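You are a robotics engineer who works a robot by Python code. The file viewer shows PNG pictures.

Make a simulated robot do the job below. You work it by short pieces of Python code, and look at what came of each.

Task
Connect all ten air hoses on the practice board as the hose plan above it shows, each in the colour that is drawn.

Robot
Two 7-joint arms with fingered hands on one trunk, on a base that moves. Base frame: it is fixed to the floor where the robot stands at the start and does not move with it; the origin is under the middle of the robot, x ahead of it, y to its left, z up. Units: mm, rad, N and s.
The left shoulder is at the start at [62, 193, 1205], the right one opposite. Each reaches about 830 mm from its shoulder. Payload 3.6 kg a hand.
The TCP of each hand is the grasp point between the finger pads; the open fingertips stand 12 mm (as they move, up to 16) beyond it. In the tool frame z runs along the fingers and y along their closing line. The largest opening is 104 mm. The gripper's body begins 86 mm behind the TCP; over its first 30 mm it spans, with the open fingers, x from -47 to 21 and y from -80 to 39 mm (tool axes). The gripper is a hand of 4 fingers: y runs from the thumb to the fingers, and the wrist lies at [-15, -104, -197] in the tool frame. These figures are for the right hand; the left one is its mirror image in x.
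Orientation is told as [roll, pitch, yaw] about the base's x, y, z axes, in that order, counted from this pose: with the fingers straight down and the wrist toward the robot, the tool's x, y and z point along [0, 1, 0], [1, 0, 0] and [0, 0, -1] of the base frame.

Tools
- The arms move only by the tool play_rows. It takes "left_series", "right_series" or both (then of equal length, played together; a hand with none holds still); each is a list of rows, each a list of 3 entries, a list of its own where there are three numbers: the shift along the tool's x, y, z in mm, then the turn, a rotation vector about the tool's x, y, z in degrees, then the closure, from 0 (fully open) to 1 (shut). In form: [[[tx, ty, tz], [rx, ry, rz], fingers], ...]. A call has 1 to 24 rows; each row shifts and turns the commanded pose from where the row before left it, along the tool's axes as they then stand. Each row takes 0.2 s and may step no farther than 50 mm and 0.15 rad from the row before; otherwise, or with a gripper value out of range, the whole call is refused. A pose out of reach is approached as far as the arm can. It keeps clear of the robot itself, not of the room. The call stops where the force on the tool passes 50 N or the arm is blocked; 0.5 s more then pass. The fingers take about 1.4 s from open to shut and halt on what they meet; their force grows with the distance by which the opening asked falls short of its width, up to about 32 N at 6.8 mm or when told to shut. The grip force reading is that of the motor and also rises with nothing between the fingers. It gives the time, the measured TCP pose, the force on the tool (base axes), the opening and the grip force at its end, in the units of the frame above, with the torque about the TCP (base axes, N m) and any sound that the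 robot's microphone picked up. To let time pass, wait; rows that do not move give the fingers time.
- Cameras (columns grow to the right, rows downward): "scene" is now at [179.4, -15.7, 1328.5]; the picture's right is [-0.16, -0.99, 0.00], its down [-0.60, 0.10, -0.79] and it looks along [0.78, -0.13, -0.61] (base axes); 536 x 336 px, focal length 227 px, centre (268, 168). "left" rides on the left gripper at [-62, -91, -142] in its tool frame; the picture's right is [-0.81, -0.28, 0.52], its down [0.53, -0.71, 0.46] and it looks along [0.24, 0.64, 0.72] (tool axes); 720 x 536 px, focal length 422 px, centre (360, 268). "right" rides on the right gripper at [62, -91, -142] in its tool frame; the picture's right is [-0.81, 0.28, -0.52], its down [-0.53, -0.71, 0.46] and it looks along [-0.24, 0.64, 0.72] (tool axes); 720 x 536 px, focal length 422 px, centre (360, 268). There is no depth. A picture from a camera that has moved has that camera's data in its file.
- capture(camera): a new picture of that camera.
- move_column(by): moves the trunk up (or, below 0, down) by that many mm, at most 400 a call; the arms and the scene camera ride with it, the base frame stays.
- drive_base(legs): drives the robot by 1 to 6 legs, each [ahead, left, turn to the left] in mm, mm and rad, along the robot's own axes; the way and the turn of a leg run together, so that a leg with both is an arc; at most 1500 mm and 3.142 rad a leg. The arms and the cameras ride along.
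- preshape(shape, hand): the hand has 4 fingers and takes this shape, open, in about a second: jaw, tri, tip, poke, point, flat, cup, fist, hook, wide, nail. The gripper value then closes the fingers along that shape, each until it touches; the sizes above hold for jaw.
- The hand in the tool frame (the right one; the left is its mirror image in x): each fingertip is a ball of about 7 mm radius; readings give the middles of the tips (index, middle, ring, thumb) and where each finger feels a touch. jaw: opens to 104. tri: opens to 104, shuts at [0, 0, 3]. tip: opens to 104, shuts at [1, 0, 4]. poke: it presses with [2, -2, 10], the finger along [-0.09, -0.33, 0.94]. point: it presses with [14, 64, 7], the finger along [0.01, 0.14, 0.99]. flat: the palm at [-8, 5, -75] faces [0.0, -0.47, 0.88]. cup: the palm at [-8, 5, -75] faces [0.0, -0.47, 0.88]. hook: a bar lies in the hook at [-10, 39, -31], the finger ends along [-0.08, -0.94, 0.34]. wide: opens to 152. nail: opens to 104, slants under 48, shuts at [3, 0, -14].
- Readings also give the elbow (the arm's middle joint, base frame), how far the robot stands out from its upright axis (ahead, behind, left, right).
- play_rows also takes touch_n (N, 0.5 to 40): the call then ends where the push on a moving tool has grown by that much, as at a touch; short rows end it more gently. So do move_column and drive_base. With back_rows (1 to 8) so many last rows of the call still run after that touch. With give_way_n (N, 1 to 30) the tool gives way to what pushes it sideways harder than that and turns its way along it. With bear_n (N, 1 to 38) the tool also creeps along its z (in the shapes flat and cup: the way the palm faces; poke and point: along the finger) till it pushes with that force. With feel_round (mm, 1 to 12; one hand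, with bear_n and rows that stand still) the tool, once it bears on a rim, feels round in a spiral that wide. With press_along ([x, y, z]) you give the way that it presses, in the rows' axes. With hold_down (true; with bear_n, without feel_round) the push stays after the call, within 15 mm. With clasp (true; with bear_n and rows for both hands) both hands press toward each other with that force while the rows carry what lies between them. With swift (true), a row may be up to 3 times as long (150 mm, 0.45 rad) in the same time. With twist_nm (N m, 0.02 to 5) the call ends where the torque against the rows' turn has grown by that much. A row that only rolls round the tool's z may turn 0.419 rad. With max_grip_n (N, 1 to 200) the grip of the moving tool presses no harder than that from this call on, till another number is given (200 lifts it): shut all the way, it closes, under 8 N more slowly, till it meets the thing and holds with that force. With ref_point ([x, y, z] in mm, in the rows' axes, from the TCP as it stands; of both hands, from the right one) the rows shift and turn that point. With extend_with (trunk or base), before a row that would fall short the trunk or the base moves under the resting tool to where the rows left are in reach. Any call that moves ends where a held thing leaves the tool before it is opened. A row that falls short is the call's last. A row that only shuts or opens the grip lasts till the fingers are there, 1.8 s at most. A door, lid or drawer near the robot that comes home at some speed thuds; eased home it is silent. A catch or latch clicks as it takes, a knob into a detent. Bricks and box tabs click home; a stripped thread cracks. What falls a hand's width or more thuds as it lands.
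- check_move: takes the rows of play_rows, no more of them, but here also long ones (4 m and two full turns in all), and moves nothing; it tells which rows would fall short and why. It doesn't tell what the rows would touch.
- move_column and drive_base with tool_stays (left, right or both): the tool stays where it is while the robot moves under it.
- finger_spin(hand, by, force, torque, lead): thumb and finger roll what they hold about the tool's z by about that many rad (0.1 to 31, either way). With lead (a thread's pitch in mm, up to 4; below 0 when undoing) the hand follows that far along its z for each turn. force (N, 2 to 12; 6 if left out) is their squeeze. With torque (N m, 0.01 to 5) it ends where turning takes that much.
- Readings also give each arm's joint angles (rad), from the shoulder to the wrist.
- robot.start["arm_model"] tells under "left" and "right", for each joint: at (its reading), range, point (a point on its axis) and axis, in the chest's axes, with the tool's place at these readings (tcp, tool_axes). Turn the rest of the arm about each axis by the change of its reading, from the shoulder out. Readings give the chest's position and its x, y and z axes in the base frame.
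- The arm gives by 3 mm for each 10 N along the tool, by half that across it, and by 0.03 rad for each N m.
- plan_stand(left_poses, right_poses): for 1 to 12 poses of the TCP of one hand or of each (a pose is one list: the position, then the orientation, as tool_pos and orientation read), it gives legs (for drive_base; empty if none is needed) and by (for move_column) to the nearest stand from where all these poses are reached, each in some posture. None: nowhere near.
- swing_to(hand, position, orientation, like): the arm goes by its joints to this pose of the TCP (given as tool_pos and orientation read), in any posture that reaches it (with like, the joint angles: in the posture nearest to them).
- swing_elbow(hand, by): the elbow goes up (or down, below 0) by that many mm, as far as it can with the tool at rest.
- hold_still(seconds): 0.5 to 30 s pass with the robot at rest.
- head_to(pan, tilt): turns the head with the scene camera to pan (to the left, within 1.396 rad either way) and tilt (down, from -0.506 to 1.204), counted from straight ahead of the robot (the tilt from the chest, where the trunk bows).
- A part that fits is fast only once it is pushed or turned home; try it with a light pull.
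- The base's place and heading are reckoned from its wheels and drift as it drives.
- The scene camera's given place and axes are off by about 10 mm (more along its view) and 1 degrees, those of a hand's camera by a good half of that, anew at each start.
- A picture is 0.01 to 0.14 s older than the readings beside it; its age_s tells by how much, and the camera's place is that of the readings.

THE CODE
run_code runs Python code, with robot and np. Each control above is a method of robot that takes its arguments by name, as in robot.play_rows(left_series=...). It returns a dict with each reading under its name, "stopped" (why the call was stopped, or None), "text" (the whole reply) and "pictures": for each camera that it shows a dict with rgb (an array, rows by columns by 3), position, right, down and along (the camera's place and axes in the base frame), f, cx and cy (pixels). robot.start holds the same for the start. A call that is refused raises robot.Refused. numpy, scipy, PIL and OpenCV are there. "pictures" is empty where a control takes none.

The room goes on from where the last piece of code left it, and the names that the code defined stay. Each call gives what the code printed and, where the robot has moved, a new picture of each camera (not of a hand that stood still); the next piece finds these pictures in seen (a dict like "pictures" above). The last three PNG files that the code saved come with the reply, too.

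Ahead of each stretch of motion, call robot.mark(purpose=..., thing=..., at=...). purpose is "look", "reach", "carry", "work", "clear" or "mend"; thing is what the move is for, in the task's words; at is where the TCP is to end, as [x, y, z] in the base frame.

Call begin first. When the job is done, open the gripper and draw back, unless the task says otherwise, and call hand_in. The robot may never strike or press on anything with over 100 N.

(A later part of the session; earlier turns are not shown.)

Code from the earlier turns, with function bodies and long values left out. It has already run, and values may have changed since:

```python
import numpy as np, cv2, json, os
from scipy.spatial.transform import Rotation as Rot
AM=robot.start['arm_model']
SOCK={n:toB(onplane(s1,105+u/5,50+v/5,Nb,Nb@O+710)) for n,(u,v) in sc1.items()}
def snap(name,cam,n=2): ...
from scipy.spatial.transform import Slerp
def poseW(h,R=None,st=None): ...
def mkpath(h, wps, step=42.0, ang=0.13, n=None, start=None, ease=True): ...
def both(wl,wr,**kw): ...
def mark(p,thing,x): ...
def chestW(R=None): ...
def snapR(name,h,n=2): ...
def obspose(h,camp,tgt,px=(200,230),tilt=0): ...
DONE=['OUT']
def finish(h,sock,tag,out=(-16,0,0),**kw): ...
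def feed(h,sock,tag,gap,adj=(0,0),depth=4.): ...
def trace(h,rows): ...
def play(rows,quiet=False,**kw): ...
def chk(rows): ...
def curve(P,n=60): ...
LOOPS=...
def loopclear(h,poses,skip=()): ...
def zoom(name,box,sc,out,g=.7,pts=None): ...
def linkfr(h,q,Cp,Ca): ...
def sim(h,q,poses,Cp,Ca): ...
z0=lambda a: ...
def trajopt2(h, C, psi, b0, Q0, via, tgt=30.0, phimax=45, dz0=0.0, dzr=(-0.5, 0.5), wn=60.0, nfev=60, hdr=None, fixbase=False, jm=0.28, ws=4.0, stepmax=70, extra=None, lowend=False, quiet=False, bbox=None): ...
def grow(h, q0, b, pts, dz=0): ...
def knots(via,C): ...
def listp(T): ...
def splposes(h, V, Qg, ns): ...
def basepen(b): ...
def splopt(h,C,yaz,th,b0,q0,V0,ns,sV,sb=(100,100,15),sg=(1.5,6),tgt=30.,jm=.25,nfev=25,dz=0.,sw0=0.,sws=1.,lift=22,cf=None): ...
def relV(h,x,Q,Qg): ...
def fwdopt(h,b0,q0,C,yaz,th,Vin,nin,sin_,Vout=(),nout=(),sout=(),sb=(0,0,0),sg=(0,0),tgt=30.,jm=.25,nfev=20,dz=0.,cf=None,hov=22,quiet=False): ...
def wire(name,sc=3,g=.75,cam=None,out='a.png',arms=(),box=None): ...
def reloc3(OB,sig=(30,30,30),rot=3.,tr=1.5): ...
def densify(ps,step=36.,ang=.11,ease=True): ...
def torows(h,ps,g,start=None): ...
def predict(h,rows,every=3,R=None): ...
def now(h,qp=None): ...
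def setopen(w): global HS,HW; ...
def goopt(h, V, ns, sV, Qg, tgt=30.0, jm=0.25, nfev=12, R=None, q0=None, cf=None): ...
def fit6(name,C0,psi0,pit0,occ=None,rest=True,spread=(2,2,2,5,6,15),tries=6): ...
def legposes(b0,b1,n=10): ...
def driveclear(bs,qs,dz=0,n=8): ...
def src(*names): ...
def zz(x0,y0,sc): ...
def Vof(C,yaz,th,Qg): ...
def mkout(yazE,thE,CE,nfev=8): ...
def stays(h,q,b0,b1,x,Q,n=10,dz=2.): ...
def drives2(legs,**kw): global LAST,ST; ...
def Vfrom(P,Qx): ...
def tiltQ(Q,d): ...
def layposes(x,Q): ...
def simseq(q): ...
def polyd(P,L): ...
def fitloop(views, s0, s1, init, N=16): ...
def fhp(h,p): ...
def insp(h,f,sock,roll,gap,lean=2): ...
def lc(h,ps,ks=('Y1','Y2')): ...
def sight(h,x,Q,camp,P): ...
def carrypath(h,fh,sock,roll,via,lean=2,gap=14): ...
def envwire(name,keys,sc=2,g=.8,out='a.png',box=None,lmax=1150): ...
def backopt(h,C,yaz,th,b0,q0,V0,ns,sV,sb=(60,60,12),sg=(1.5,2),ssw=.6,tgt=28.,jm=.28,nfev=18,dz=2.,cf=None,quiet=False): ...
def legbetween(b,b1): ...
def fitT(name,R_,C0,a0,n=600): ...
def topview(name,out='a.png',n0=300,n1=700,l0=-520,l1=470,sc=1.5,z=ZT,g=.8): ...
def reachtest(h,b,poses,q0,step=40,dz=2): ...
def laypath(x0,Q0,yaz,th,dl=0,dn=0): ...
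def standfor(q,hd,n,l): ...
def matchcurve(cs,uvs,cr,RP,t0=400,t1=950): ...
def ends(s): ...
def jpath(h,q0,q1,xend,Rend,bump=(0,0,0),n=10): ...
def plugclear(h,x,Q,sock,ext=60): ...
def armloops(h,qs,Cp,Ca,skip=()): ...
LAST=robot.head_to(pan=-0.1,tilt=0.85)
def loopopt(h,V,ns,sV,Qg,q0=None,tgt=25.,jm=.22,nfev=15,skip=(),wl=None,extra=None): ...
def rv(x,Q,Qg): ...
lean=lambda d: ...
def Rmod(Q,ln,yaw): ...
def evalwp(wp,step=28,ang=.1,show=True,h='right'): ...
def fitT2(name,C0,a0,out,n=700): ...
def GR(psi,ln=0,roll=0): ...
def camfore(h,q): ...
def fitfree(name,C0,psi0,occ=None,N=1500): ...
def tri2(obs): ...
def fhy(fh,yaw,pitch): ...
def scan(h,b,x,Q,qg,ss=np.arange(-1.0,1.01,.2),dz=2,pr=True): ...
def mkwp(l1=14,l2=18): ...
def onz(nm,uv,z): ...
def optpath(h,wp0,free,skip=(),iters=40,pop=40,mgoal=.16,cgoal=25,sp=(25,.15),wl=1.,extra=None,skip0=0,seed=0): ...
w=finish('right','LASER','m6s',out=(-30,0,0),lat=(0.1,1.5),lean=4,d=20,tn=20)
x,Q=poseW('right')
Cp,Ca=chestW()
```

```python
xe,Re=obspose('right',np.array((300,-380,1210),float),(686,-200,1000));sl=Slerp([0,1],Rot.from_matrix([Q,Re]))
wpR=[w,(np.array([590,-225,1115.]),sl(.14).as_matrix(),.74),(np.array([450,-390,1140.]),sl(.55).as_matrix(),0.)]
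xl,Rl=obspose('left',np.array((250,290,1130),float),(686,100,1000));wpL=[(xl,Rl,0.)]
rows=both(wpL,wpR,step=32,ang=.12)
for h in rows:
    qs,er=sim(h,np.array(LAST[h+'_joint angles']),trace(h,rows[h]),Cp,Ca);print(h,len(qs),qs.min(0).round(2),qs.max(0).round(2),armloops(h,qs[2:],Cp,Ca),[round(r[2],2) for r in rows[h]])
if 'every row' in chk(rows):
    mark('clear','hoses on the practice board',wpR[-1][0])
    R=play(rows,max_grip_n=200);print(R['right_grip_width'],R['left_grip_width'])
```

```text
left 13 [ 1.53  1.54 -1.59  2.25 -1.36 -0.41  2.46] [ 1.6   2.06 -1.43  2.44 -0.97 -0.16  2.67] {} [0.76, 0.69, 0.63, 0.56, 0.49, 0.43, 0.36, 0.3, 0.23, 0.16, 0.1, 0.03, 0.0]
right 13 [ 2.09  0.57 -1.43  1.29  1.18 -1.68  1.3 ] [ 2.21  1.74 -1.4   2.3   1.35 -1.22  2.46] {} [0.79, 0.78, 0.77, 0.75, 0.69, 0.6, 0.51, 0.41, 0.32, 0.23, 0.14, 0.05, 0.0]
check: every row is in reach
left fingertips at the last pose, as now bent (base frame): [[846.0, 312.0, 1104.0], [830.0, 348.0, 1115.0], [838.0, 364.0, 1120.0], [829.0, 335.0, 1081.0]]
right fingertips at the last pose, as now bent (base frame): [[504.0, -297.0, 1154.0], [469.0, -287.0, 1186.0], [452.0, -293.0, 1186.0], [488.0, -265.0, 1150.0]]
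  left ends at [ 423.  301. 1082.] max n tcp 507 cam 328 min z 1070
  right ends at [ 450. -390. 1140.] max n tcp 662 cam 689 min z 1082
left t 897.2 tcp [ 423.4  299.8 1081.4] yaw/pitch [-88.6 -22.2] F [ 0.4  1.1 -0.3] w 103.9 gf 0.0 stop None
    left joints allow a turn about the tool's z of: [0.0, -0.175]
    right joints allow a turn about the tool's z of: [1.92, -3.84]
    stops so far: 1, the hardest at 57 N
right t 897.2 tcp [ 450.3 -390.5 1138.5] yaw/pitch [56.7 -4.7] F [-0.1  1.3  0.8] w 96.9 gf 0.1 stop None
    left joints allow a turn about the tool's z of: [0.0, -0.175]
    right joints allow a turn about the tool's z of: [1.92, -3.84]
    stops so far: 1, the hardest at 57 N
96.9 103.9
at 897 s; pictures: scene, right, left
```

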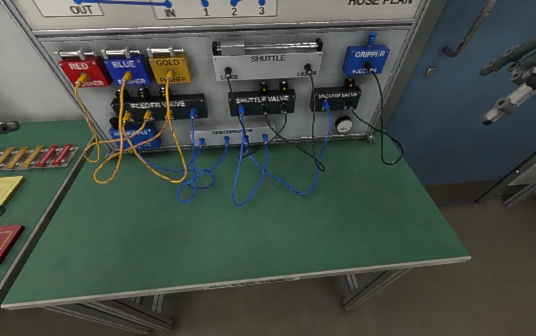

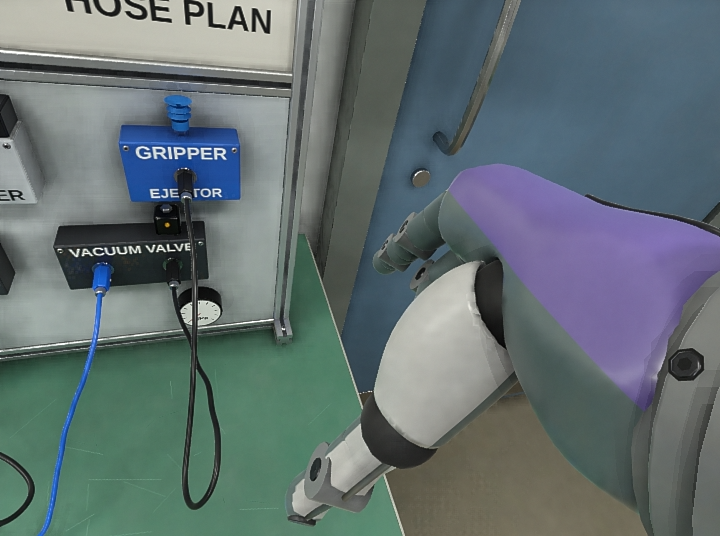

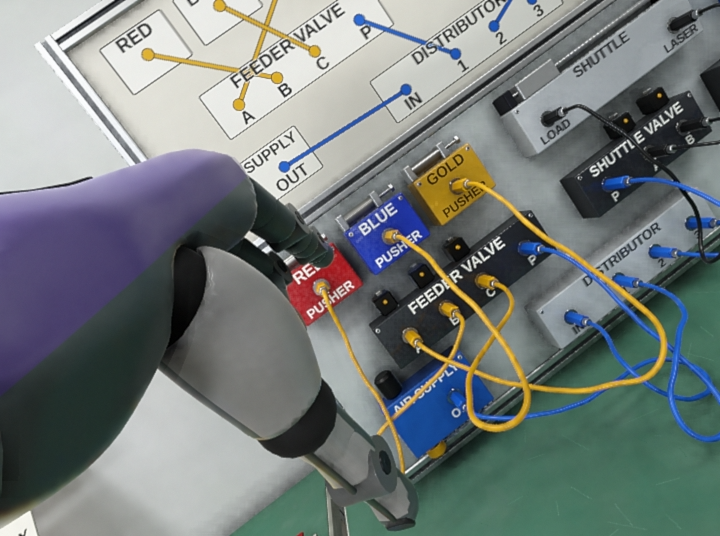

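```python
snap('sF','scene',12);zoom('sF',(50,40,240,215),7,'a.png',g=.7);zoom('sF',(205,30,415,215),6,'b.png',g=.7)
snapR('lF','left',6);zoom('lF',(280,0,720,490),3,'c.png',g=.75)
print(DONE,len(set(DONE)),len(SOCK))
```

```text
['OUT', 'fB', 'RED', 'IN', 'vA', 'GRIP', 'vP', 'fP', 'd1', 'd2', 'fC', 'sP', 'BLUE', 'd3', 'fA', 'GOLD', 'sA', 'sB', 'LOAD', 'LASER'] 20 20
at 897 s; pictures: a.png, b.png, c.png
```

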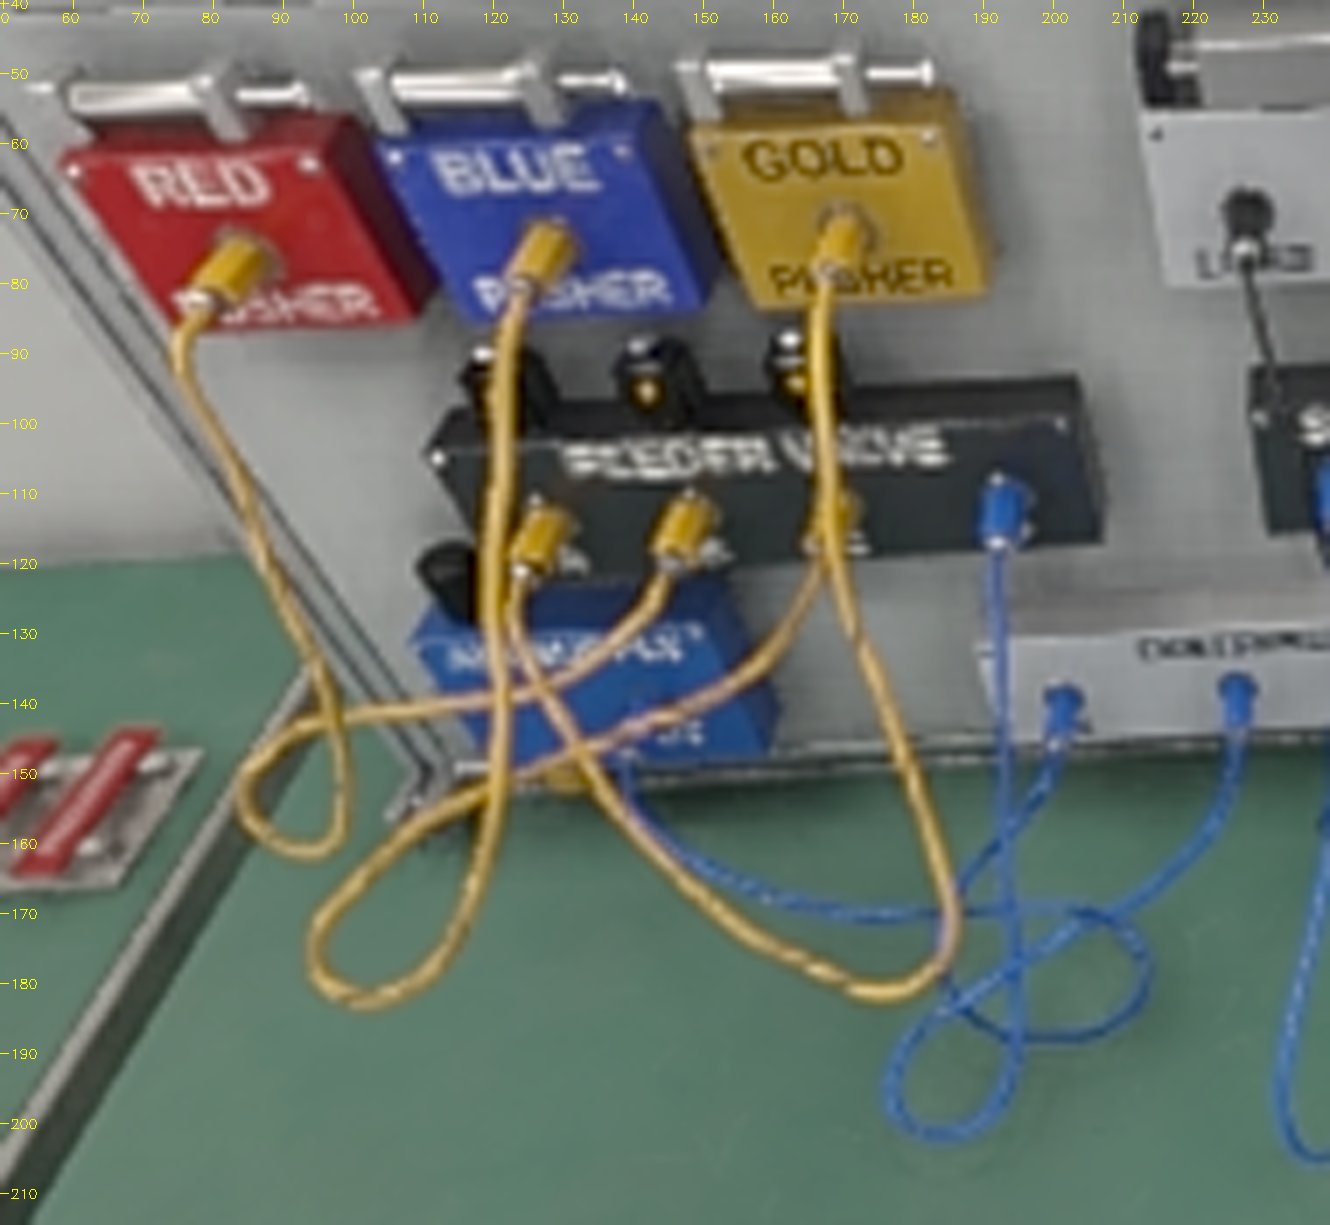

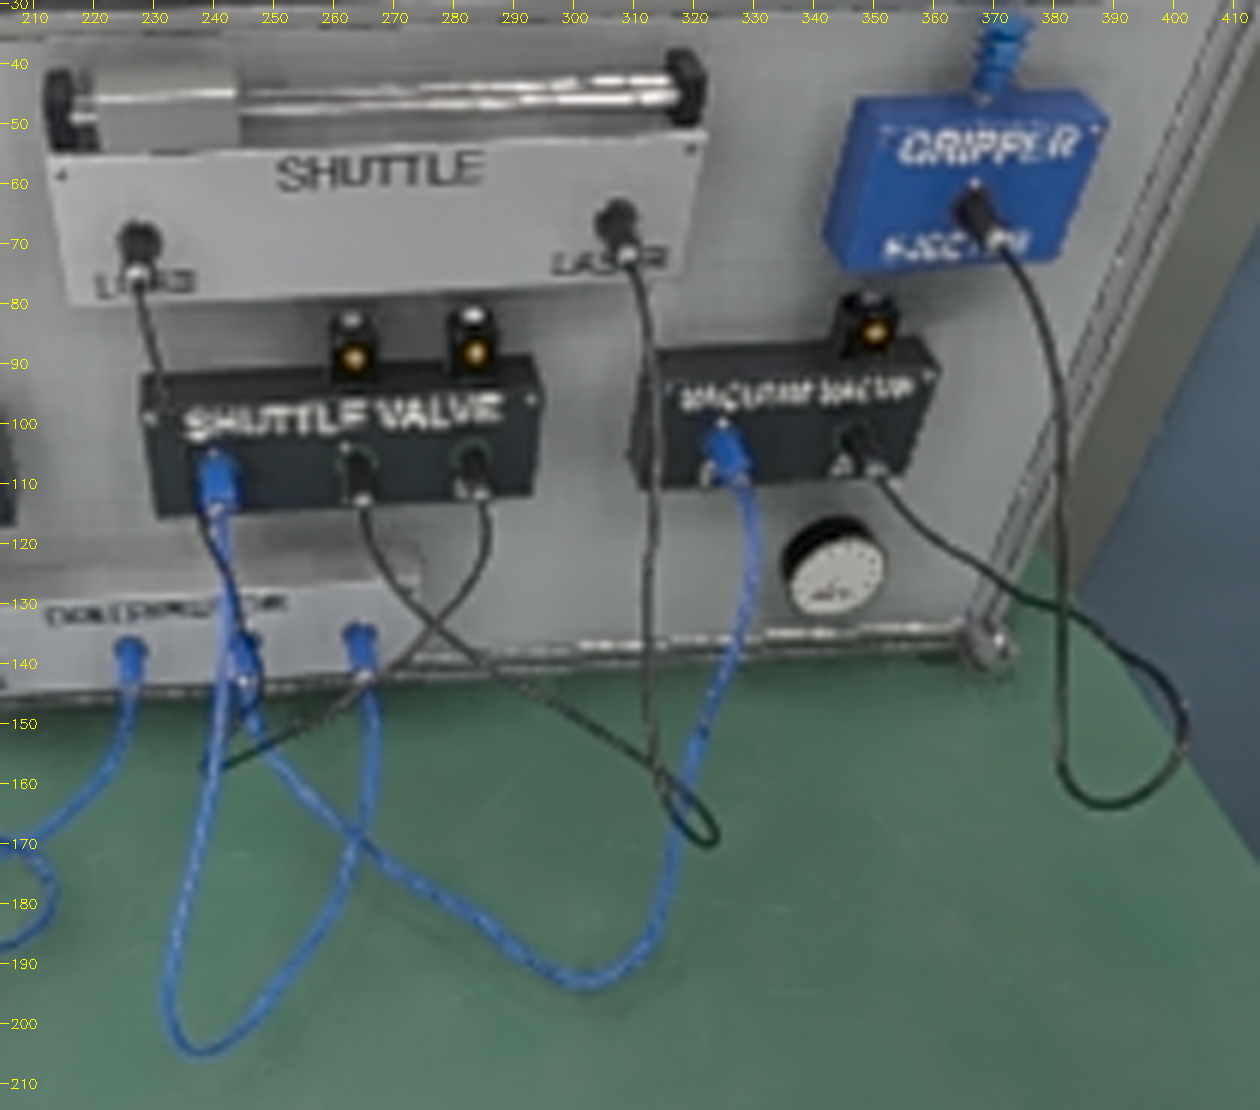

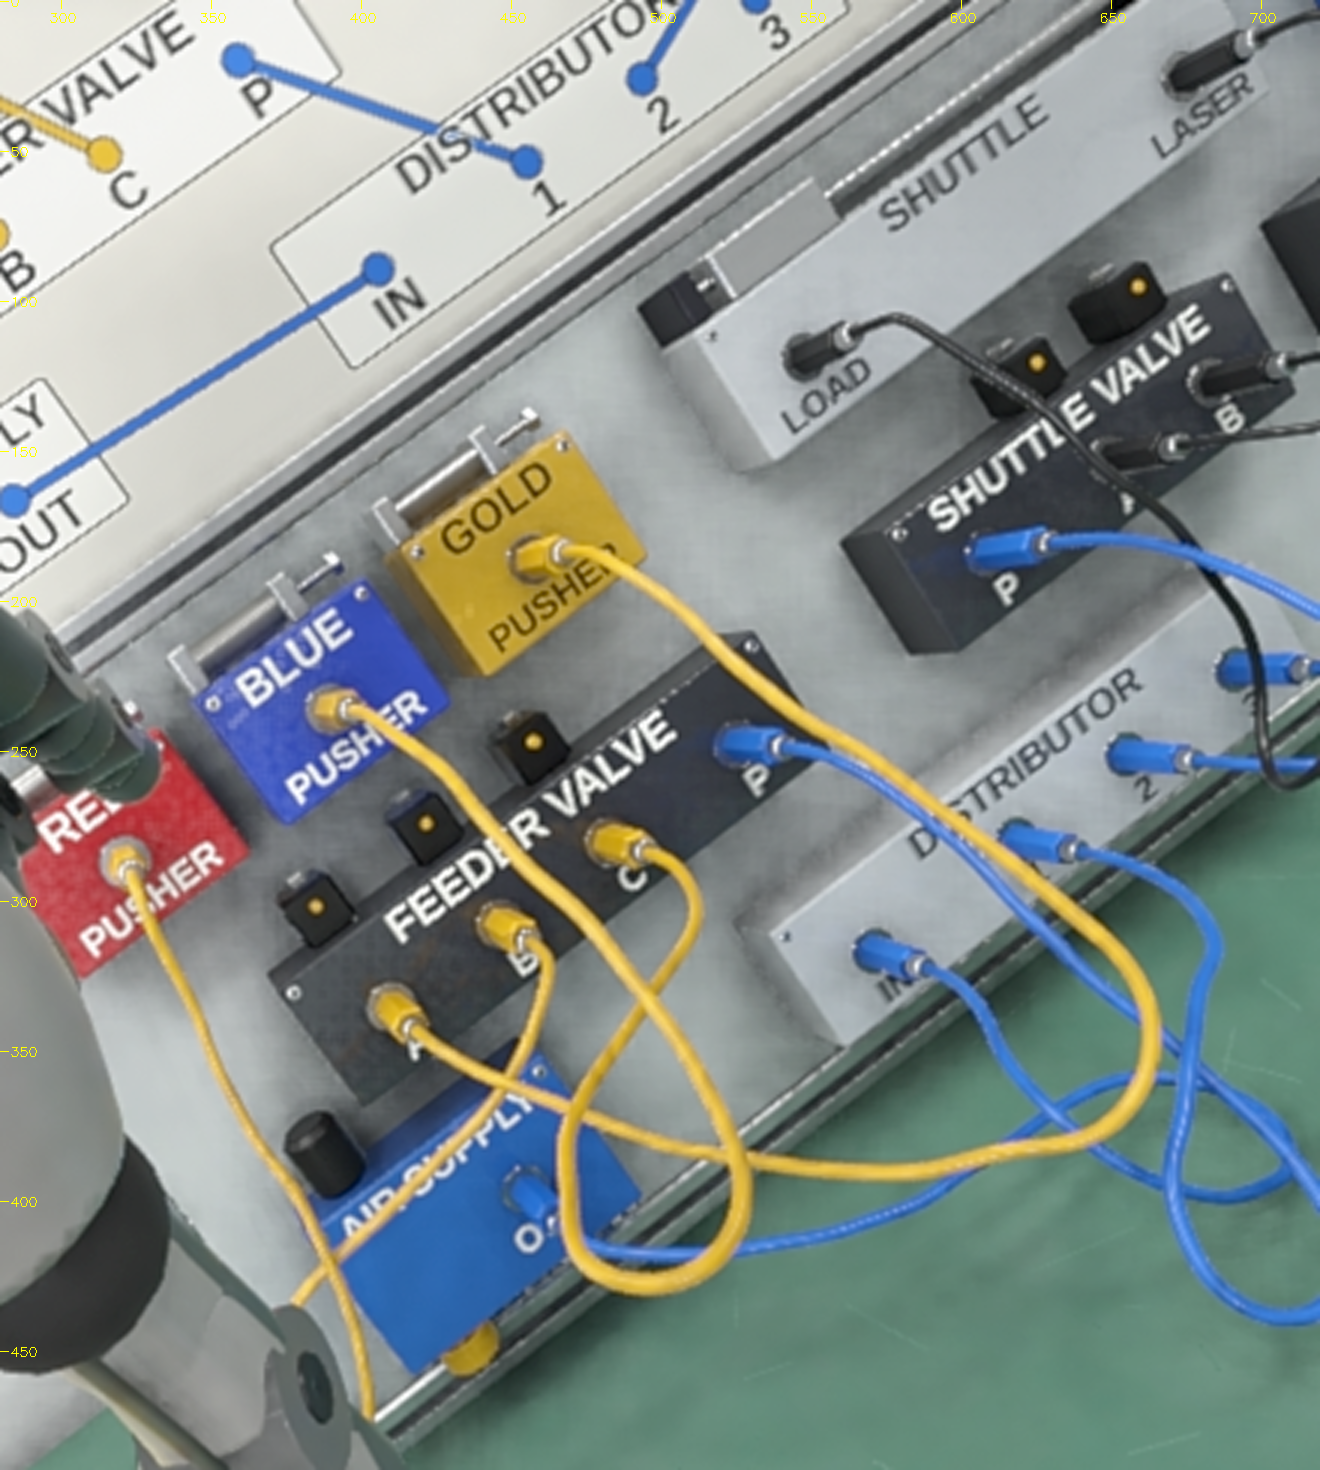

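Request:
hand_in()

```text
Handed in.
```

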